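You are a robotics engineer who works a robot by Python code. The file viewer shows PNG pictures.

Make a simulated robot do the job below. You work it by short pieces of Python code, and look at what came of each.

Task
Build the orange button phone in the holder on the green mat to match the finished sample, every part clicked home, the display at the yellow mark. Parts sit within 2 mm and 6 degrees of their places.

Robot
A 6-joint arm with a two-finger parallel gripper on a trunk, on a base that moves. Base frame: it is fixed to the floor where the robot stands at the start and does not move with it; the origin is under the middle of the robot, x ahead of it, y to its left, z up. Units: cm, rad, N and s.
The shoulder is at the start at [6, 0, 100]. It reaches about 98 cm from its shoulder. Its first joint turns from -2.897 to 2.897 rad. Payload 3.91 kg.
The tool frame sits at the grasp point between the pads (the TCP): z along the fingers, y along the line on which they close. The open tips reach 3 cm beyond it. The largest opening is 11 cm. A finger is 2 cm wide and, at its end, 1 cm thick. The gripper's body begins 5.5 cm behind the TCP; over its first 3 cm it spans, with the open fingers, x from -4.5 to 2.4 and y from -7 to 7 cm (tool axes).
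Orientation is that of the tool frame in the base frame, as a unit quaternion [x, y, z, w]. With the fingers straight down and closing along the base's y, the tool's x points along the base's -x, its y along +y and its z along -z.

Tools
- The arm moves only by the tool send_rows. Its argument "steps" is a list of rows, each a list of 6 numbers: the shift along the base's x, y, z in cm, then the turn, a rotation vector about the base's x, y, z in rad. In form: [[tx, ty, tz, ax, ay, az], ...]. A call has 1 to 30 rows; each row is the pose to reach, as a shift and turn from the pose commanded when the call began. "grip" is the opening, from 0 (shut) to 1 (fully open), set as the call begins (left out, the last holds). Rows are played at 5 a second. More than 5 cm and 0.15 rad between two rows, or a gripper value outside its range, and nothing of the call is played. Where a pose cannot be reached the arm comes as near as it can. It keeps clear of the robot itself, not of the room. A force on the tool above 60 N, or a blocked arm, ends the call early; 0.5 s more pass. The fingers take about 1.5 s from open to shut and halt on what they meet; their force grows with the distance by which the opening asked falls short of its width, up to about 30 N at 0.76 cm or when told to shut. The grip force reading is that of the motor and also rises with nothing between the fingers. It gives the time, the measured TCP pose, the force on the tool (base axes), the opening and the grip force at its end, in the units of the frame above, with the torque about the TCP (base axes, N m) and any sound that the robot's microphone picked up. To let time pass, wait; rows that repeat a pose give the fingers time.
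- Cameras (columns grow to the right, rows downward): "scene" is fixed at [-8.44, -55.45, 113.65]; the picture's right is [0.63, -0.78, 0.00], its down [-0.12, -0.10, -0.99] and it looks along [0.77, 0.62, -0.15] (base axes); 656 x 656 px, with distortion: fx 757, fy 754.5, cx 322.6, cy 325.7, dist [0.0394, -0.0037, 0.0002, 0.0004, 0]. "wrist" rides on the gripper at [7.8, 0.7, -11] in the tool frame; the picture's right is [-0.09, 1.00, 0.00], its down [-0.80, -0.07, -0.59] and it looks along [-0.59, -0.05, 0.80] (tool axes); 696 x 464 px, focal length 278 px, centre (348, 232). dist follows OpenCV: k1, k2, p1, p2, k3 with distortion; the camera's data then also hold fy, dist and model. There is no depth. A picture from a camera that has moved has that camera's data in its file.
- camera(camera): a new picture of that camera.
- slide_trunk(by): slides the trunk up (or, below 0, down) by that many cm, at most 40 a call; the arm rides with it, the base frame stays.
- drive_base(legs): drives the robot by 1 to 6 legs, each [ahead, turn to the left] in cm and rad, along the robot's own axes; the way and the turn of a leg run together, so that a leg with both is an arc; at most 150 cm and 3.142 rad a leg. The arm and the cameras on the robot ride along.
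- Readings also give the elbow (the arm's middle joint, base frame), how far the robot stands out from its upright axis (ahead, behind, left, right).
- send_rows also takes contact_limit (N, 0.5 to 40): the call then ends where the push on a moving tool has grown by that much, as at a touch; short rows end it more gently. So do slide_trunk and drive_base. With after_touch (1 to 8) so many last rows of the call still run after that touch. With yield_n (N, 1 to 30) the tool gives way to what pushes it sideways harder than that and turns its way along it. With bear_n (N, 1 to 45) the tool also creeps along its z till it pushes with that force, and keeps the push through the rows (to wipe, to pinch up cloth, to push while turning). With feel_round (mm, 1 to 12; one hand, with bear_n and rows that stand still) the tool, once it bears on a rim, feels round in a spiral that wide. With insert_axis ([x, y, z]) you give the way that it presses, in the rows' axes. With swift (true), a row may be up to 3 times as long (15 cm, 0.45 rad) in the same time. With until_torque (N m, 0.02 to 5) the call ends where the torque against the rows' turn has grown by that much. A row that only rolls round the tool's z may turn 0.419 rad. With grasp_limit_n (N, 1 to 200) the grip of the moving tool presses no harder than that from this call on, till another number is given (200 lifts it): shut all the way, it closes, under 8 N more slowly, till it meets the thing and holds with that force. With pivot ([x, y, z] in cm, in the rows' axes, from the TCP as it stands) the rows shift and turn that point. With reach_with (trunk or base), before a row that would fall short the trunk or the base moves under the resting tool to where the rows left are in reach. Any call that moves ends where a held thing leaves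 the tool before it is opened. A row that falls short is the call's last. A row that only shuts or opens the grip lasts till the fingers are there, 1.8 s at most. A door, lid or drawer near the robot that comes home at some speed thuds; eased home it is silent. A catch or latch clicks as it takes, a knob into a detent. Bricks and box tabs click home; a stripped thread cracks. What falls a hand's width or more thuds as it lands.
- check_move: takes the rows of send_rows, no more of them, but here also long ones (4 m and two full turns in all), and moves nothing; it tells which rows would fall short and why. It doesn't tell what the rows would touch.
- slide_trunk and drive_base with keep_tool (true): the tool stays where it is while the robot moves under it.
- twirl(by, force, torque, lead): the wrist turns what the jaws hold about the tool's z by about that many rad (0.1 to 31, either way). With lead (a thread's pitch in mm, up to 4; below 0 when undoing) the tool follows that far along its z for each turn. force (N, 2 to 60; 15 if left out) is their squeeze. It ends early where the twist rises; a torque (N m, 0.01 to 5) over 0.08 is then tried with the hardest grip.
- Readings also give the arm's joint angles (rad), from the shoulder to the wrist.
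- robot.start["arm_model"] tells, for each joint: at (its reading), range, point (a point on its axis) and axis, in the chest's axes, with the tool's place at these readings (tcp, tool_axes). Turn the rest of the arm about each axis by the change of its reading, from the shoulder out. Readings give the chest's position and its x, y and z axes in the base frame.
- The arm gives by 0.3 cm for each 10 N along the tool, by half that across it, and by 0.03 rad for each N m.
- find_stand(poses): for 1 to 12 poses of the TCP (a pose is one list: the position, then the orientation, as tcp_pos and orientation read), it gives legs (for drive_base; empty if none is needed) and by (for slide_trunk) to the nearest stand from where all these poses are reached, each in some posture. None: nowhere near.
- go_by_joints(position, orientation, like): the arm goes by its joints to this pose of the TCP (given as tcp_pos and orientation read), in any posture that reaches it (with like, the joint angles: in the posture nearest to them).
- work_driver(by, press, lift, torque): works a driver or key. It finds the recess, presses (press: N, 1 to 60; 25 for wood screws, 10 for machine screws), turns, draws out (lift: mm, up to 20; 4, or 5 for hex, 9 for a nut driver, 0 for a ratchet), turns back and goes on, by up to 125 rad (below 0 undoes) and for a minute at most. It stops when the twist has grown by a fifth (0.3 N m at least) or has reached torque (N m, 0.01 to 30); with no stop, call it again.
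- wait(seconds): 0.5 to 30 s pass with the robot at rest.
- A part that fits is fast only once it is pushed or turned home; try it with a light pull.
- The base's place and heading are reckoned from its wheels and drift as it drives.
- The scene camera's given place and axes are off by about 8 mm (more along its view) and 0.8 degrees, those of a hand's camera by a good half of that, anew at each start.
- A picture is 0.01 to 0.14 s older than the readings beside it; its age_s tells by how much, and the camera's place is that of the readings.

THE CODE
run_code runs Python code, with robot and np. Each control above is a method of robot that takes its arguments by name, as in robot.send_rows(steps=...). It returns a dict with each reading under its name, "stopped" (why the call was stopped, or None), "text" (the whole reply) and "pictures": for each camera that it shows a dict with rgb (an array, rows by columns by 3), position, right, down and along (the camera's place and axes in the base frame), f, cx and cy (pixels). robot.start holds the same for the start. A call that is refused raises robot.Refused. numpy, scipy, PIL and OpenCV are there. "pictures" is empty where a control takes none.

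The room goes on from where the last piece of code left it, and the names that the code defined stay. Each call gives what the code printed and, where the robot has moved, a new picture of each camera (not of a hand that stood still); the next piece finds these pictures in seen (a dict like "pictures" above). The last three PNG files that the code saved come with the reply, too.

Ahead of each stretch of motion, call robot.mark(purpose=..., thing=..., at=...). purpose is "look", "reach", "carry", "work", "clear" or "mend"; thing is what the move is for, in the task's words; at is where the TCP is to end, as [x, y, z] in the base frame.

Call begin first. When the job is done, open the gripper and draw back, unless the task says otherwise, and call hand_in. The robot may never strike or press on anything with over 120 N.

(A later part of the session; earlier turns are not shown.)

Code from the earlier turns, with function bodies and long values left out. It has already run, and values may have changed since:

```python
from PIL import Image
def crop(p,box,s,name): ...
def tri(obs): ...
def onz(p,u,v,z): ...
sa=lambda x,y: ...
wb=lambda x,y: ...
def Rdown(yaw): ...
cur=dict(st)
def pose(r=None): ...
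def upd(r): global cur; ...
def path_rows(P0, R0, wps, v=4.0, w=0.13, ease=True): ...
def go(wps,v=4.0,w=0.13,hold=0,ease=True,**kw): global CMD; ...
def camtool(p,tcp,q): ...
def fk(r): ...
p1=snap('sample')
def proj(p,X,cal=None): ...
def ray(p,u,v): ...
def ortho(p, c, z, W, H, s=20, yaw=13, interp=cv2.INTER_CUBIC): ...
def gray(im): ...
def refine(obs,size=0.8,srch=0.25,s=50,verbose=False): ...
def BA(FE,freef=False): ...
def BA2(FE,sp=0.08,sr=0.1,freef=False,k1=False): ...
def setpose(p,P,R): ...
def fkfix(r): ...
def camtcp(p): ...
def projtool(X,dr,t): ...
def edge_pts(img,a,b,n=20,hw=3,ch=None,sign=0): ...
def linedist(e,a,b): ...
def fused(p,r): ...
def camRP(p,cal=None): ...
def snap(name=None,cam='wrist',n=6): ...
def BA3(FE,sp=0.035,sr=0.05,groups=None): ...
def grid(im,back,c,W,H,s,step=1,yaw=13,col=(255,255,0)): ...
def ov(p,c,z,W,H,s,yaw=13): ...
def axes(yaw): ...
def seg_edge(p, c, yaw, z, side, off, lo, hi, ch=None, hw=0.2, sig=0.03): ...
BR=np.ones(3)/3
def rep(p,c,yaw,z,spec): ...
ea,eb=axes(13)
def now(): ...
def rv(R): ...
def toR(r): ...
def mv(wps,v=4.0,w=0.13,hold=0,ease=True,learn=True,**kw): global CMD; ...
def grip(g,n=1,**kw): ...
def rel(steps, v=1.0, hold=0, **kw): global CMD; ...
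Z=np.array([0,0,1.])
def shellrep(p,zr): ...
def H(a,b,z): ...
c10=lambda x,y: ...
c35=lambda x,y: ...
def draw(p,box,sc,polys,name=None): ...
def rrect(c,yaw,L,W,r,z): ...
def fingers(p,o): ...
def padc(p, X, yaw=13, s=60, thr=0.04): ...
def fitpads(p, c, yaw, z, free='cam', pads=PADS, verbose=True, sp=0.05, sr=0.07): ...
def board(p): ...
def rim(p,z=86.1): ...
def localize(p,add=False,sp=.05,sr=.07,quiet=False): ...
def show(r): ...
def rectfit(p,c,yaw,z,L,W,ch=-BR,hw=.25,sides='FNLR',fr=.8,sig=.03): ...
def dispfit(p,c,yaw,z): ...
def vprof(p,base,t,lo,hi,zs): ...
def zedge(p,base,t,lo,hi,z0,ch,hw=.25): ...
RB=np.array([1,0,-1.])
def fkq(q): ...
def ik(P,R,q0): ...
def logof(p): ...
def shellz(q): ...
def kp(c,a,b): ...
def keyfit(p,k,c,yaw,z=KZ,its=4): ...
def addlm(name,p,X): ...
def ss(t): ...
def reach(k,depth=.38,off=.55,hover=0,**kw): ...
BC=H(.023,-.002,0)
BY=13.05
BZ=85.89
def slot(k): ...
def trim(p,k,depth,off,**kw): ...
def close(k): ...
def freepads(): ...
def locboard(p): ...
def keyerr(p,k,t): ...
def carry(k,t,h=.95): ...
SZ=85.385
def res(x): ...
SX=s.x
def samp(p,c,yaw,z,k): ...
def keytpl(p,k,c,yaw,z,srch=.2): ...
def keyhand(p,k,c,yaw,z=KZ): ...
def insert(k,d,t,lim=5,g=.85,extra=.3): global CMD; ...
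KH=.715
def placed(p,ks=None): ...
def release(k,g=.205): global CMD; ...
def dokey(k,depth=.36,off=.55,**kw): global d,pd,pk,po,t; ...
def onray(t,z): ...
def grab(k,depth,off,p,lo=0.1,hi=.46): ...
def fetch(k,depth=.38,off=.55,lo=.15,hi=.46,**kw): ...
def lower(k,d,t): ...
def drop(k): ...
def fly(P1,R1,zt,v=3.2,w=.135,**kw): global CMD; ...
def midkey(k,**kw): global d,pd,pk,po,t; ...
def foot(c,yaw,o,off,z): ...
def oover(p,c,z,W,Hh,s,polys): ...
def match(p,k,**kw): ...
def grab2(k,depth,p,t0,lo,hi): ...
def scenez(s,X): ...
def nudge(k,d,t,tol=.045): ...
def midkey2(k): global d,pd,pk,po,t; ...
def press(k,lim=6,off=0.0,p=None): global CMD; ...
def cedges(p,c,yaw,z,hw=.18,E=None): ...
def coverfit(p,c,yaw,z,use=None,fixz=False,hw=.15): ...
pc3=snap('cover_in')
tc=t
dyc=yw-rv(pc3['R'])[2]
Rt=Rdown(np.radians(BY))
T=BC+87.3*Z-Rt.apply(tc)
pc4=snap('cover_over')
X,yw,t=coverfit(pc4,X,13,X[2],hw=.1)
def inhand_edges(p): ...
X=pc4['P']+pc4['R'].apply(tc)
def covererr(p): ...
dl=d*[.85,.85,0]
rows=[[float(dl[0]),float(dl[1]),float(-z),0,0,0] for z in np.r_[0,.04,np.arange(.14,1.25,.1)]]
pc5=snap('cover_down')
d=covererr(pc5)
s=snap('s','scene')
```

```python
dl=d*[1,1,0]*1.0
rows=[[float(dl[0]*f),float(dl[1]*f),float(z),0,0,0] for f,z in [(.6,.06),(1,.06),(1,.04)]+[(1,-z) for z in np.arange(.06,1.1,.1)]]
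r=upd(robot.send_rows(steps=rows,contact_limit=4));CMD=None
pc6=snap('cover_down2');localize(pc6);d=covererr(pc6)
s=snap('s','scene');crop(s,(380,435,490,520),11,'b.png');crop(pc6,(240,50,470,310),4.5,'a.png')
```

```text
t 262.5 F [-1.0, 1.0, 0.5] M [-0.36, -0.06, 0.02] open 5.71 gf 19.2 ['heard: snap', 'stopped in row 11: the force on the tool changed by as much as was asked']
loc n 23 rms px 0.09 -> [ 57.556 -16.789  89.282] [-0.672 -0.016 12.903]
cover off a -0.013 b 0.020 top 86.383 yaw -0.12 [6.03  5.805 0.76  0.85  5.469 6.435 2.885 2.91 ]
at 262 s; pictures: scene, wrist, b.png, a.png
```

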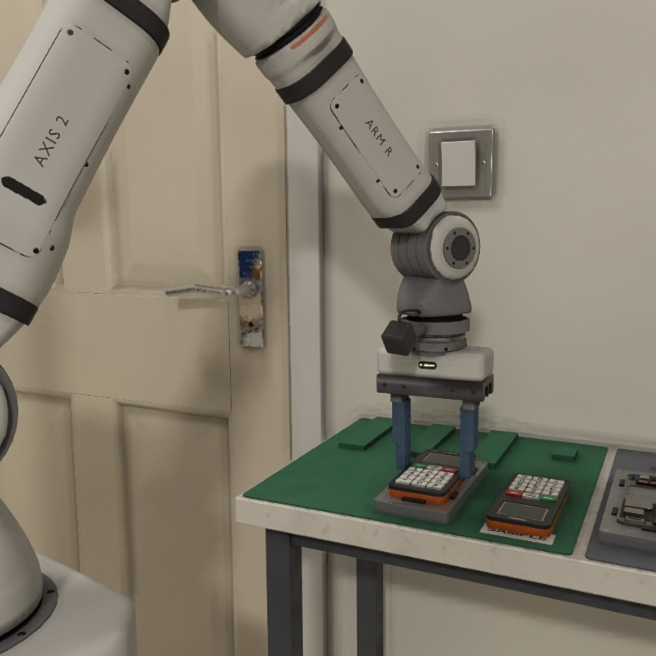

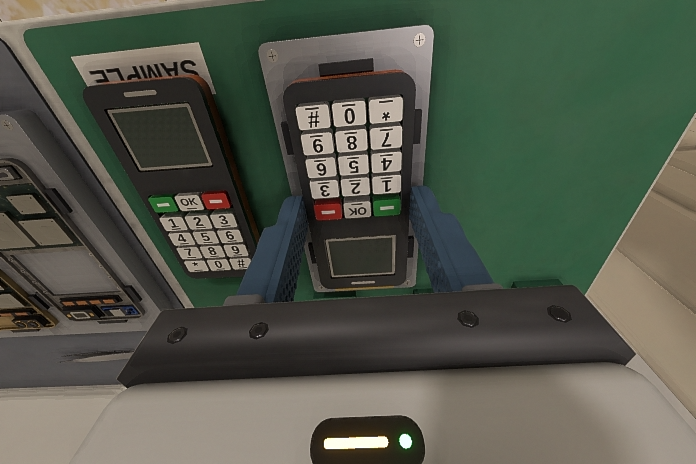

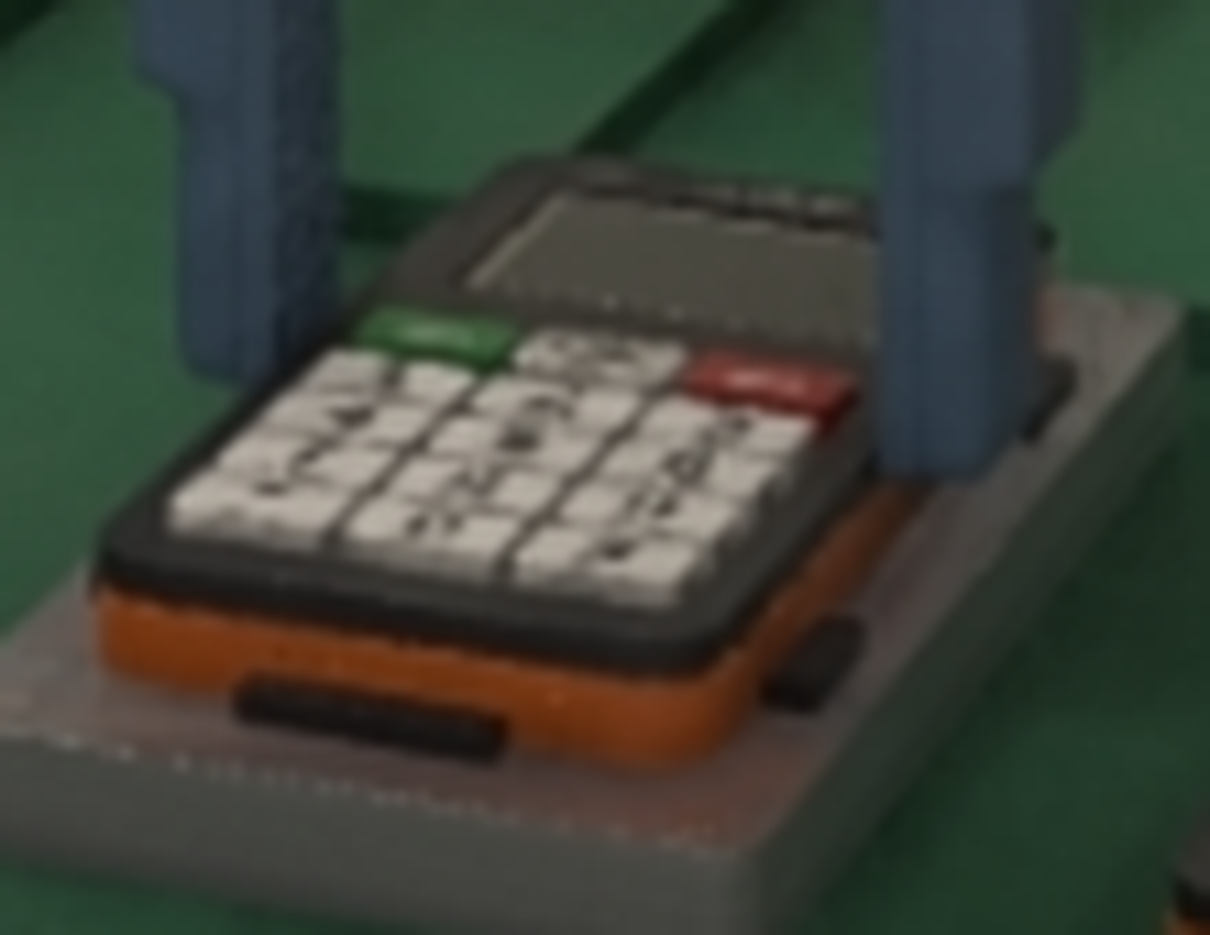

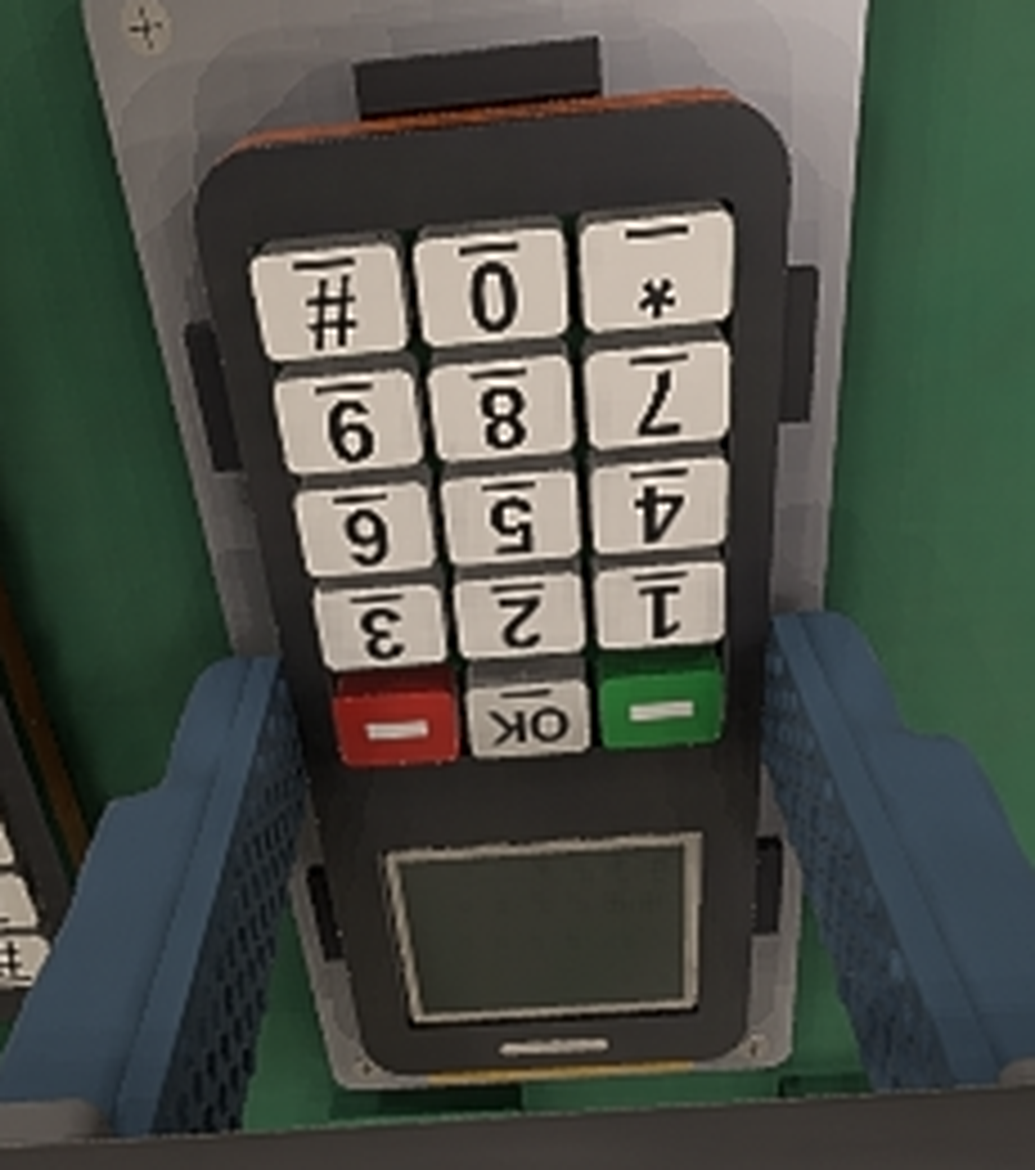

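```python
robot.mark(purpose='clear',thing='front cover',at=[float(a) for a in BC+89.9*Z])
r=grip(0.58,1)
pc7=snap('cover_rel');localize(pc7)
s=snap('s','scene');shellz(s)
def lines(p,c,yaw,z):
    return np.round([seg_edge(p,c,yaw,z,'F',6.03,-.6,.6,-BR,.15),seg_edge(p,c,yaw,z,'F',5.8,-.6,.6,BR,.15),seg_edge(p,c,yaw,z,'L',.8,5.85,5.98,-BR,.15),seg_edge(p,c,yaw,z,'R',.8,5.85,5.98,-BR,.15),
      seg_edge(p,c,yaw,z,'F',5.14,-1.5,1.5,BR,.12),seg_edge(p,c,yaw,z,'F',2.26,-1.5,1.5,-BR,.12),seg_edge(p,c,yaw,z,'L',2.9,-2.6,-1.5,None,.12),seg_edge(p,c,yaw,z,'R',2.9,-2.6,-1.5,None,.12)],3)
print('sample',lines(p1,np.r_[SX[:2],0],SX[2],SZ-.28));print('built ',lines(pc7,BC,BY,BZ+KH-.01-.28));placed(pc7)
for nm,c,yw,zt in(('sample',np.r_[SX[:2],0],SX[2]-180,SZ),('built',BC,BY,BZ+KH-.01)):
    A,B=axes(yw);b=c-6.4*A
    print(nm,'orange top',[round(zedge(s,b,B,lo,hi,zt-.6,-RB)-zt,3) for lo,hi in((-2,-.7),(.7,2))],'bottom',round(zedge(s,b,B,1.5,2.1,zt-1.33,RB)-zt,3),'black top',[round(zedge(s,b,B,lo,hi,zt-.28,BR,.15)-zt,3) for lo,hi in((-2,-1),(1,2))])
crop(s,(380,435,590,550),7,'b.png');crop(pc7,(100,50,470,310),4,'a.png')
```

```text
t 263.2 F [0.0, 1.1, 0.0] M [0.01, 0.0, 0.0] open 6.34 gf 0.0 ['mean force: [-0.14, 0.25, -0.62]']
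loc n 23 rms px 0.11 -> [ 57.516 -16.765  89.364] [-0.164 -0.175 12.901]
shell bottom [np.float64(85.27), np.float64(85.29)]
sample [6.015 5.805 0.805 0.79  5.145 2.25  2.925 2.91 ]
built  [6.09  5.86  0.77  0.815 5.145 2.255 2.925 2.905]
placed: green(-0.02,-0.01,-3,m0.99) 1(-0.02,0.00,-0,m0.97) 4(-0.01,-0.00,1,m0.97) 7(-0.01,-0.01,1,m0.96) *(-0.01,0.00,-1,m0.94) red(-0.01,0.00,-0,m0.99) 3(-0.01,-0.00,-0,m0.97) 6(-0.01,-0.00,-1,m0.98) 9(-0.01,-0.01,2,m0.97) #(-0.01,-0.00,-2,m0.93) OK(-0.01,-0.00,0,m0.97) 2(-0.01,-0.00,-0,m0.98) 5(-0.01,-0.01,-1,m0.98) 8(-0.01,-0.00,0,m0.95) 0(-0.01,-0.01,2,m0.96)
sample orange top [np.float64(-0.57), np.float64(-0.565)] bottom -1.31 black top [np.float64(-0.205), np.float64(-0.205)]
built orange top [np.float64(-0.575), np.float64(-0.575)] bottom -1.315 black top [np.float64(-0.215), np.float64(-0.22)]
at 263 s; pictures: scene, wrist, b.png, a.png
```

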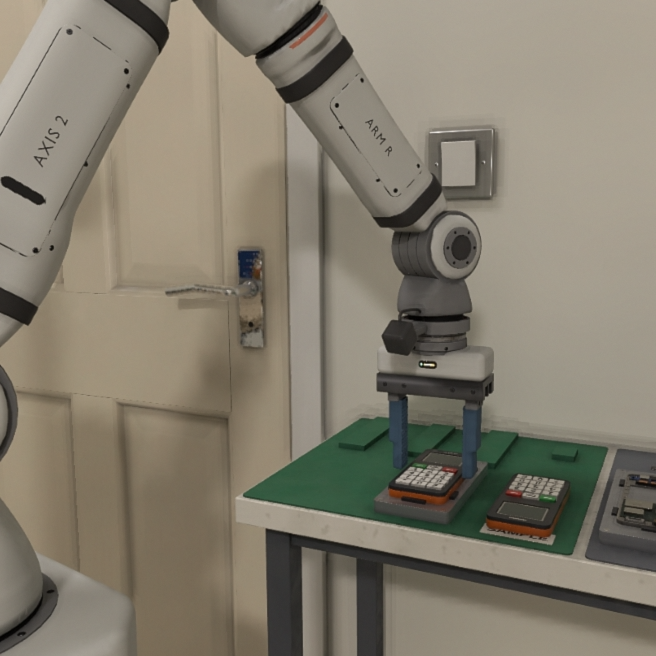

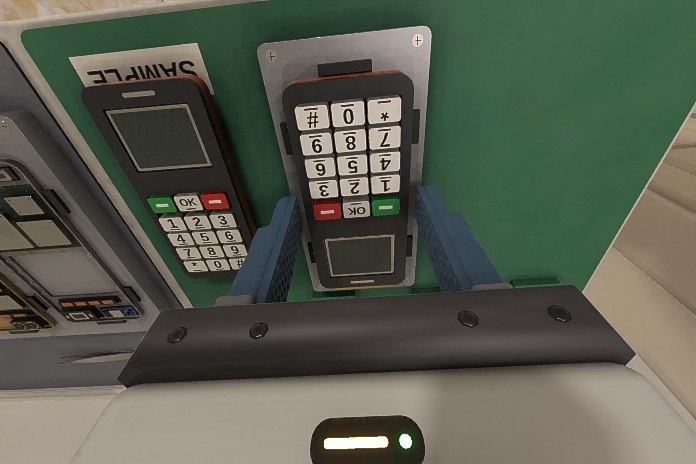

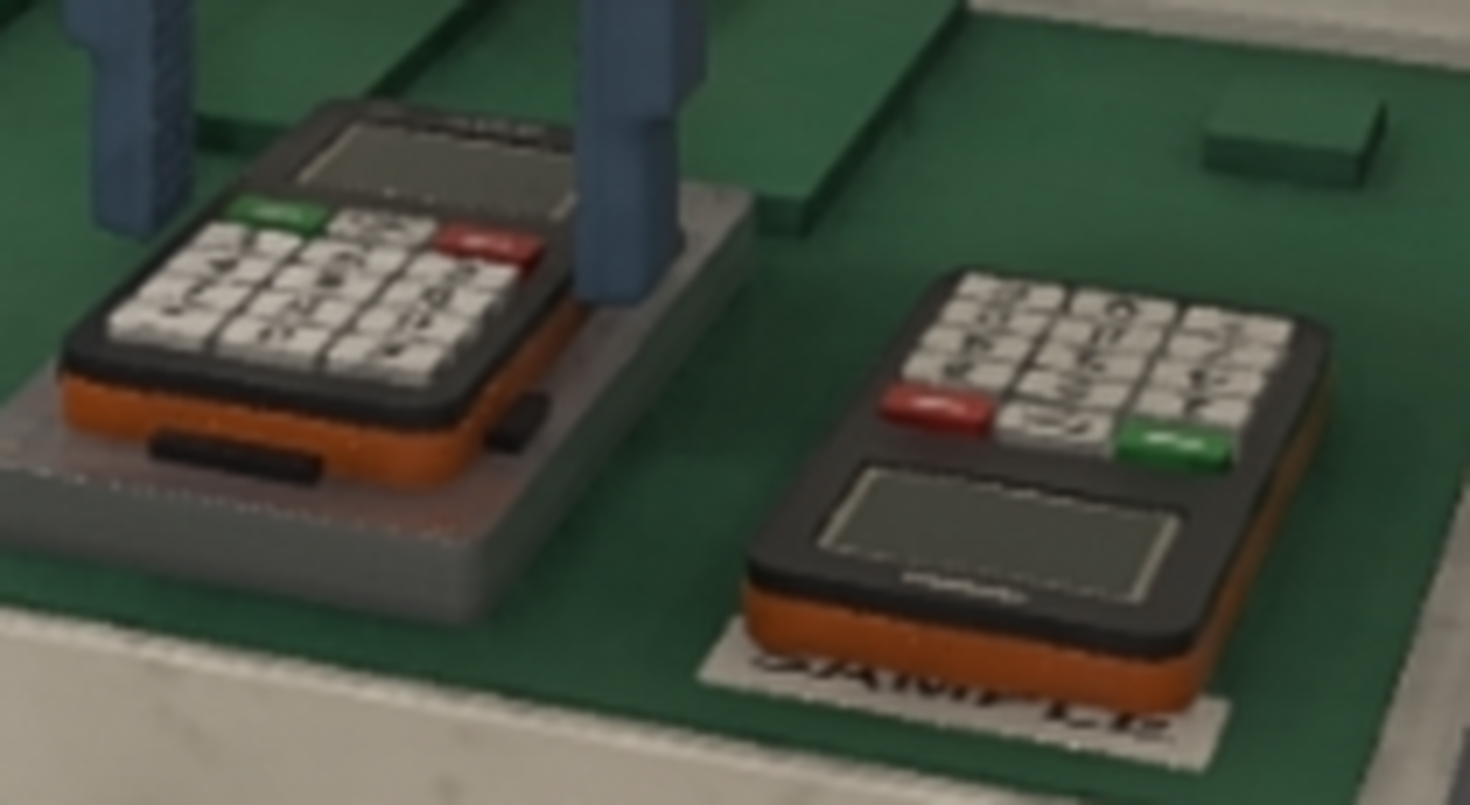

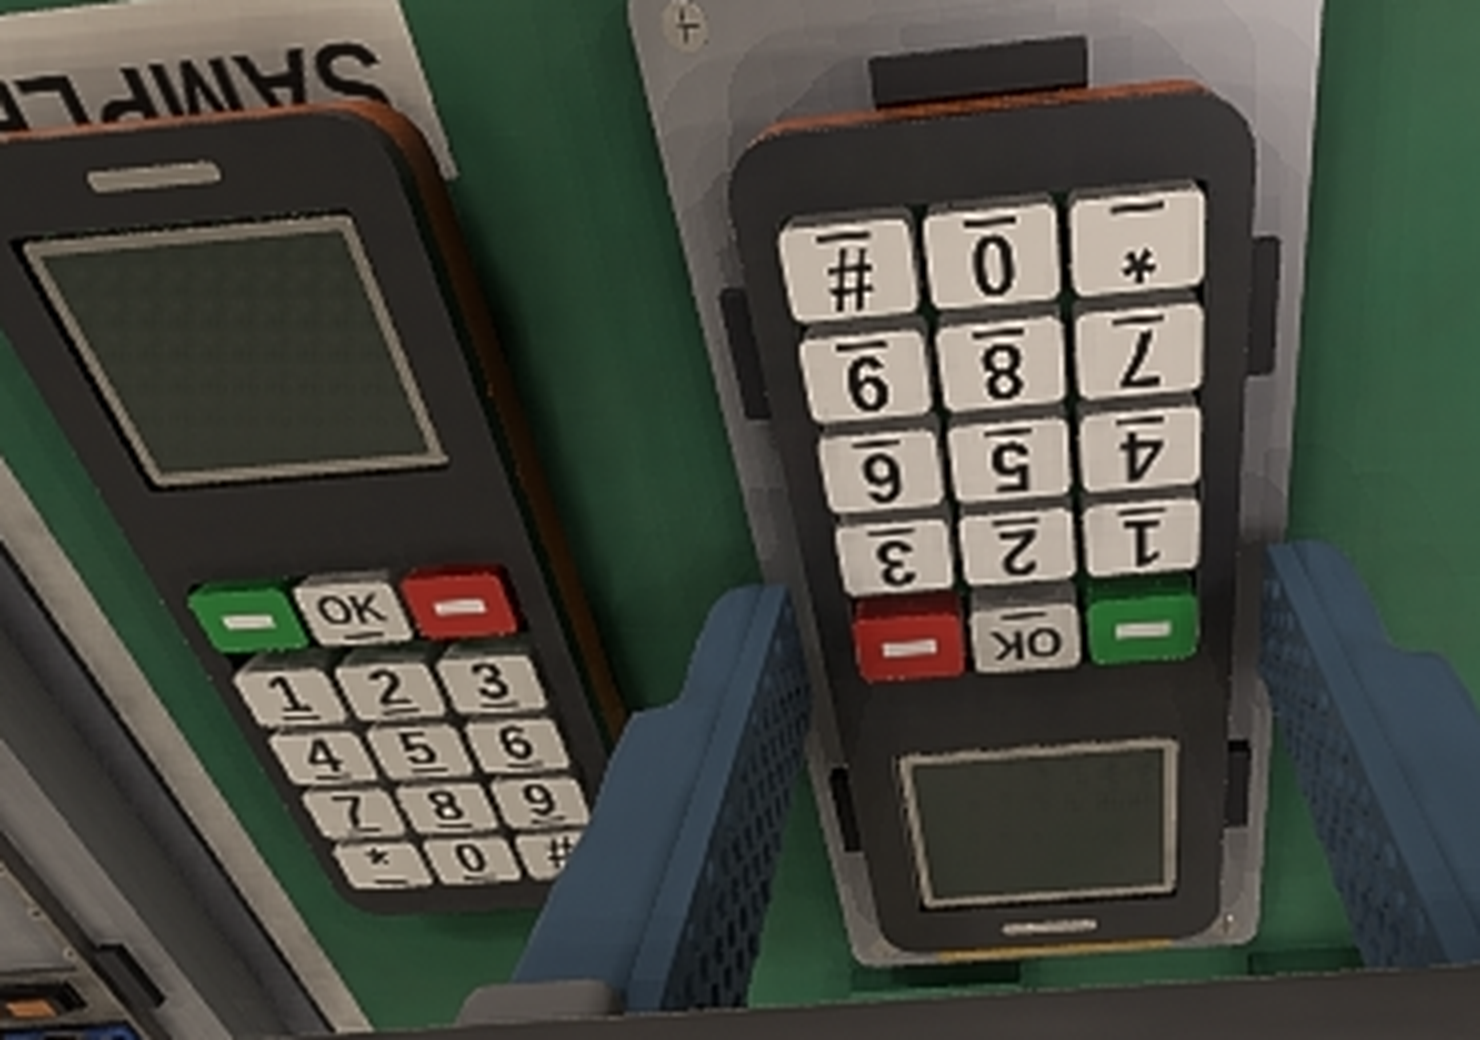

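```python
P,R=now();T=np.array([54.5,-17.5,99.0])
robot.mark(purpose='clear',thing='finished phone',at=[float(a) for a in T])
r=mv([(P+[0,0,2.5],13),(T,13)],v=2.5,grip=1.0,grasp_limit_n=200,learn=False)
pf=snap('final');localize(pf);s=snap('s','scene');shellz(s);placed(pf)
def spk(p,c,yaw,z): return np.round([seg_edge(p,c,yaw,z,'F',6.03,-.6,.6,-BR,.15),seg_edge(p,c,yaw,z,'F',5.8,-.6,.6,BR,.15),seg_edge(p,c,yaw,z,'L',.8,5.85,5.98,-BR,.15),seg_edge(p,c,yaw,z,'R',.8,5.85,5.98,-BR,.15)],3)
for dz in(.28,.21):
    print(dz,'sample nadir',spk(p1,np.r_[SX[:2],0],SX[2],SZ-dz),'sample oblique',spk(pc7,np.r_[SX[:2],0],SX[2],SZ-dz),'built',spk(pc7,BC,BY,BZ+KH-.01-dz))
A=ortho(pc7,BC,86.5,7.6,16.4,60,BY)[0];B=ortho(p1,np.r_[SX[:2],0],85.3,7.6,16.4,60,SX[2])[0]
Image.fromarray(np.hstack([A,B])).save('a.png');crop(s,(230,390,656,590),3.5,'b.png')
```

```text
t 264.8 F [-0.5, -0.3, -0.2] M [0.0, 0.02, 0.01] open 10.99 gf 0.1 []
   at [ 54.397 -17.489  99.094] [ 0.262  0.043 12.909] err [-0.103  0.011  0.094] [ 0.254  0.073 -0.091]
loc n 20 rms px 0.07 -> [ 54.353 -17.526  99.099] [ 0.284  0.012 12.905]
shell bottom [np.float64(85.275), np.float64(85.295)]
placed: green(-0.00,0.01,-0,m0.98) 1(-0.02,-0.00,1,m0.93) 4(-0.01,-0.00,1,m0.97) 7(-0.01,-0.01,2,m0.94) *(-0.01,-0.00,1,m0.94) red(0.00,-0.01,-5,m0.99) 3(-0.00,-0.00,-2,m0.95) 6(-0.01,-0.00,-0,m0.96) 9(-0.01,-0.01,2,m0.96) #(-0.01,-0.00,-1,m0.95) OK(-0.01,-0.01,1,m0.93) 2(-0.02,-0.00,-1,m0.96) 5(-0.01,-0.01,-1,m0.96) 8(-0.01,-0.01,2,m0.97) 0(-0.01,-0.01,-0,m0.96)
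0.28 sample nadir [6.015 5.805 0.805 0.79 ] sample oblique [6.    5.785 0.855 0.74 ] built [6.09  5.86  0.77  0.815]
0.21 sample nadir [6.01  5.8   0.795 0.79 ] sample oblique [6.005 5.795 0.805 0.785] built [6.015 5.79  0.765 0.815]
at 265 s; pictures: scene, wrist, a.png, b.png
```

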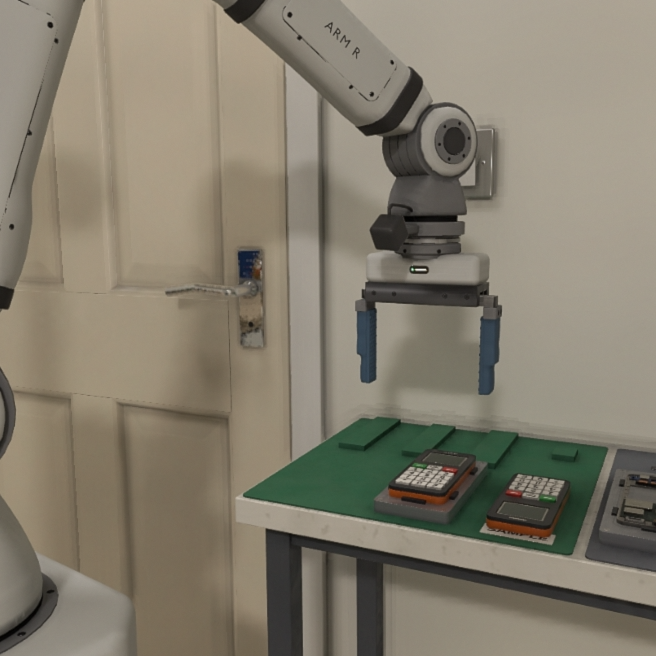

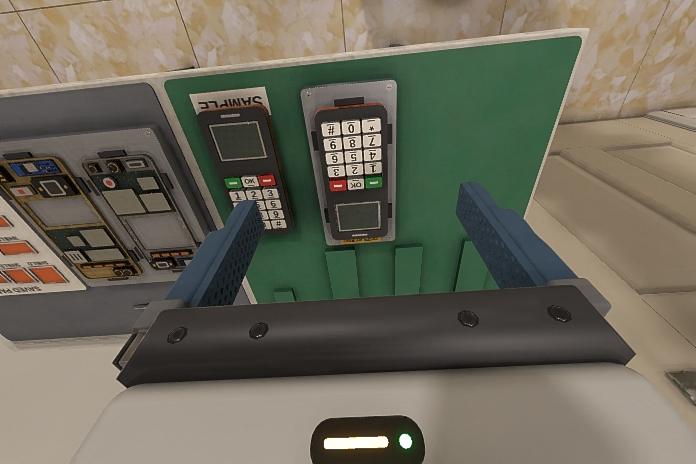

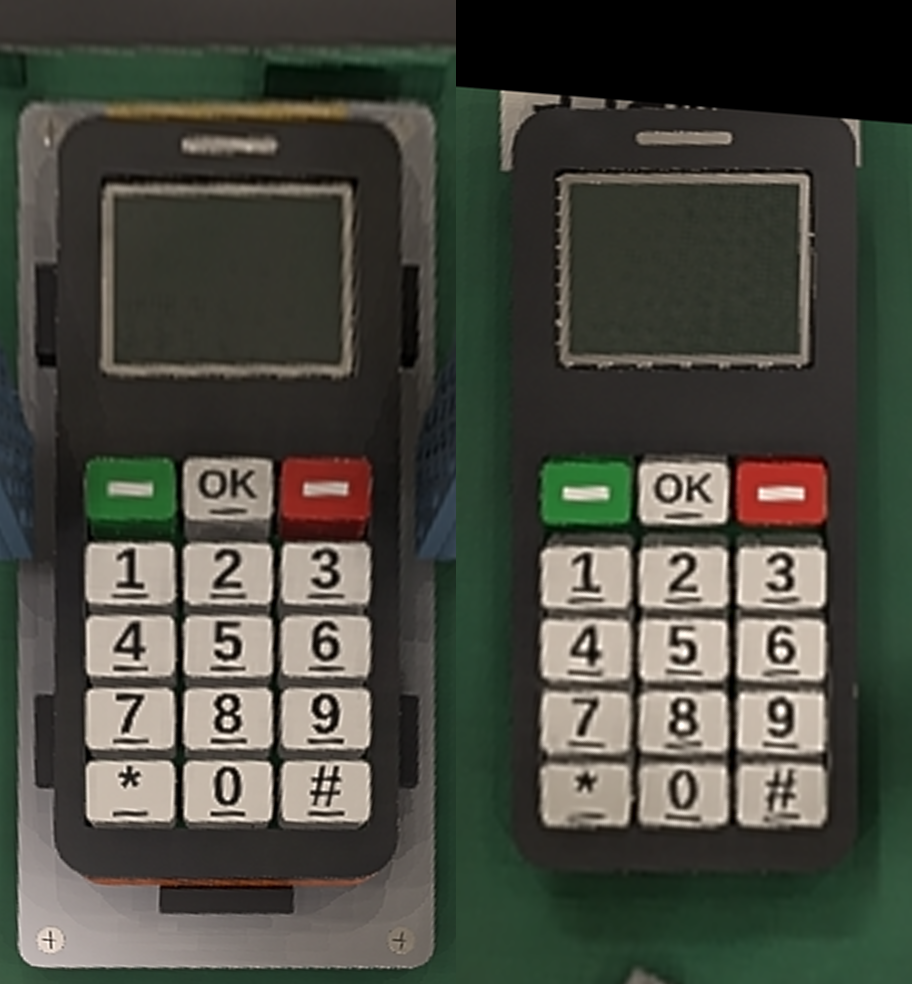

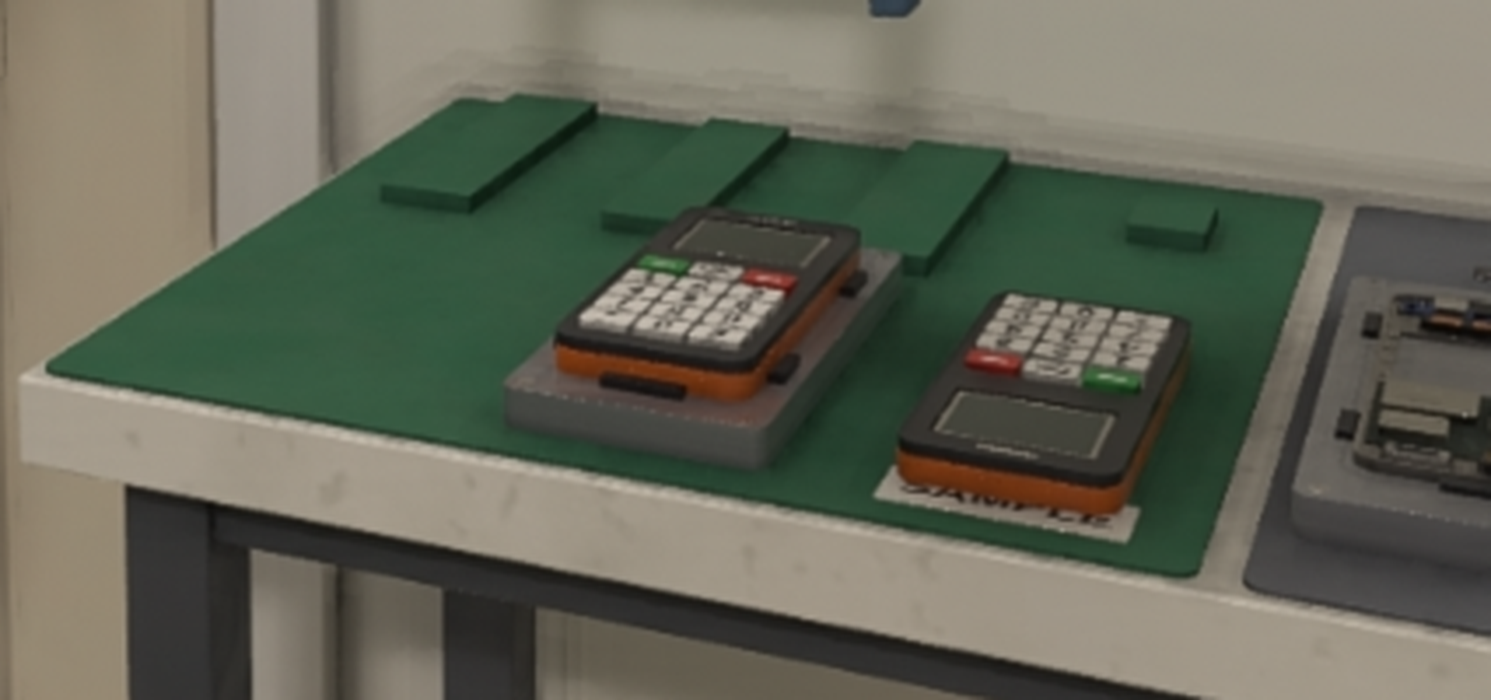

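Request:
hand_in()

```text
Handed in.
```

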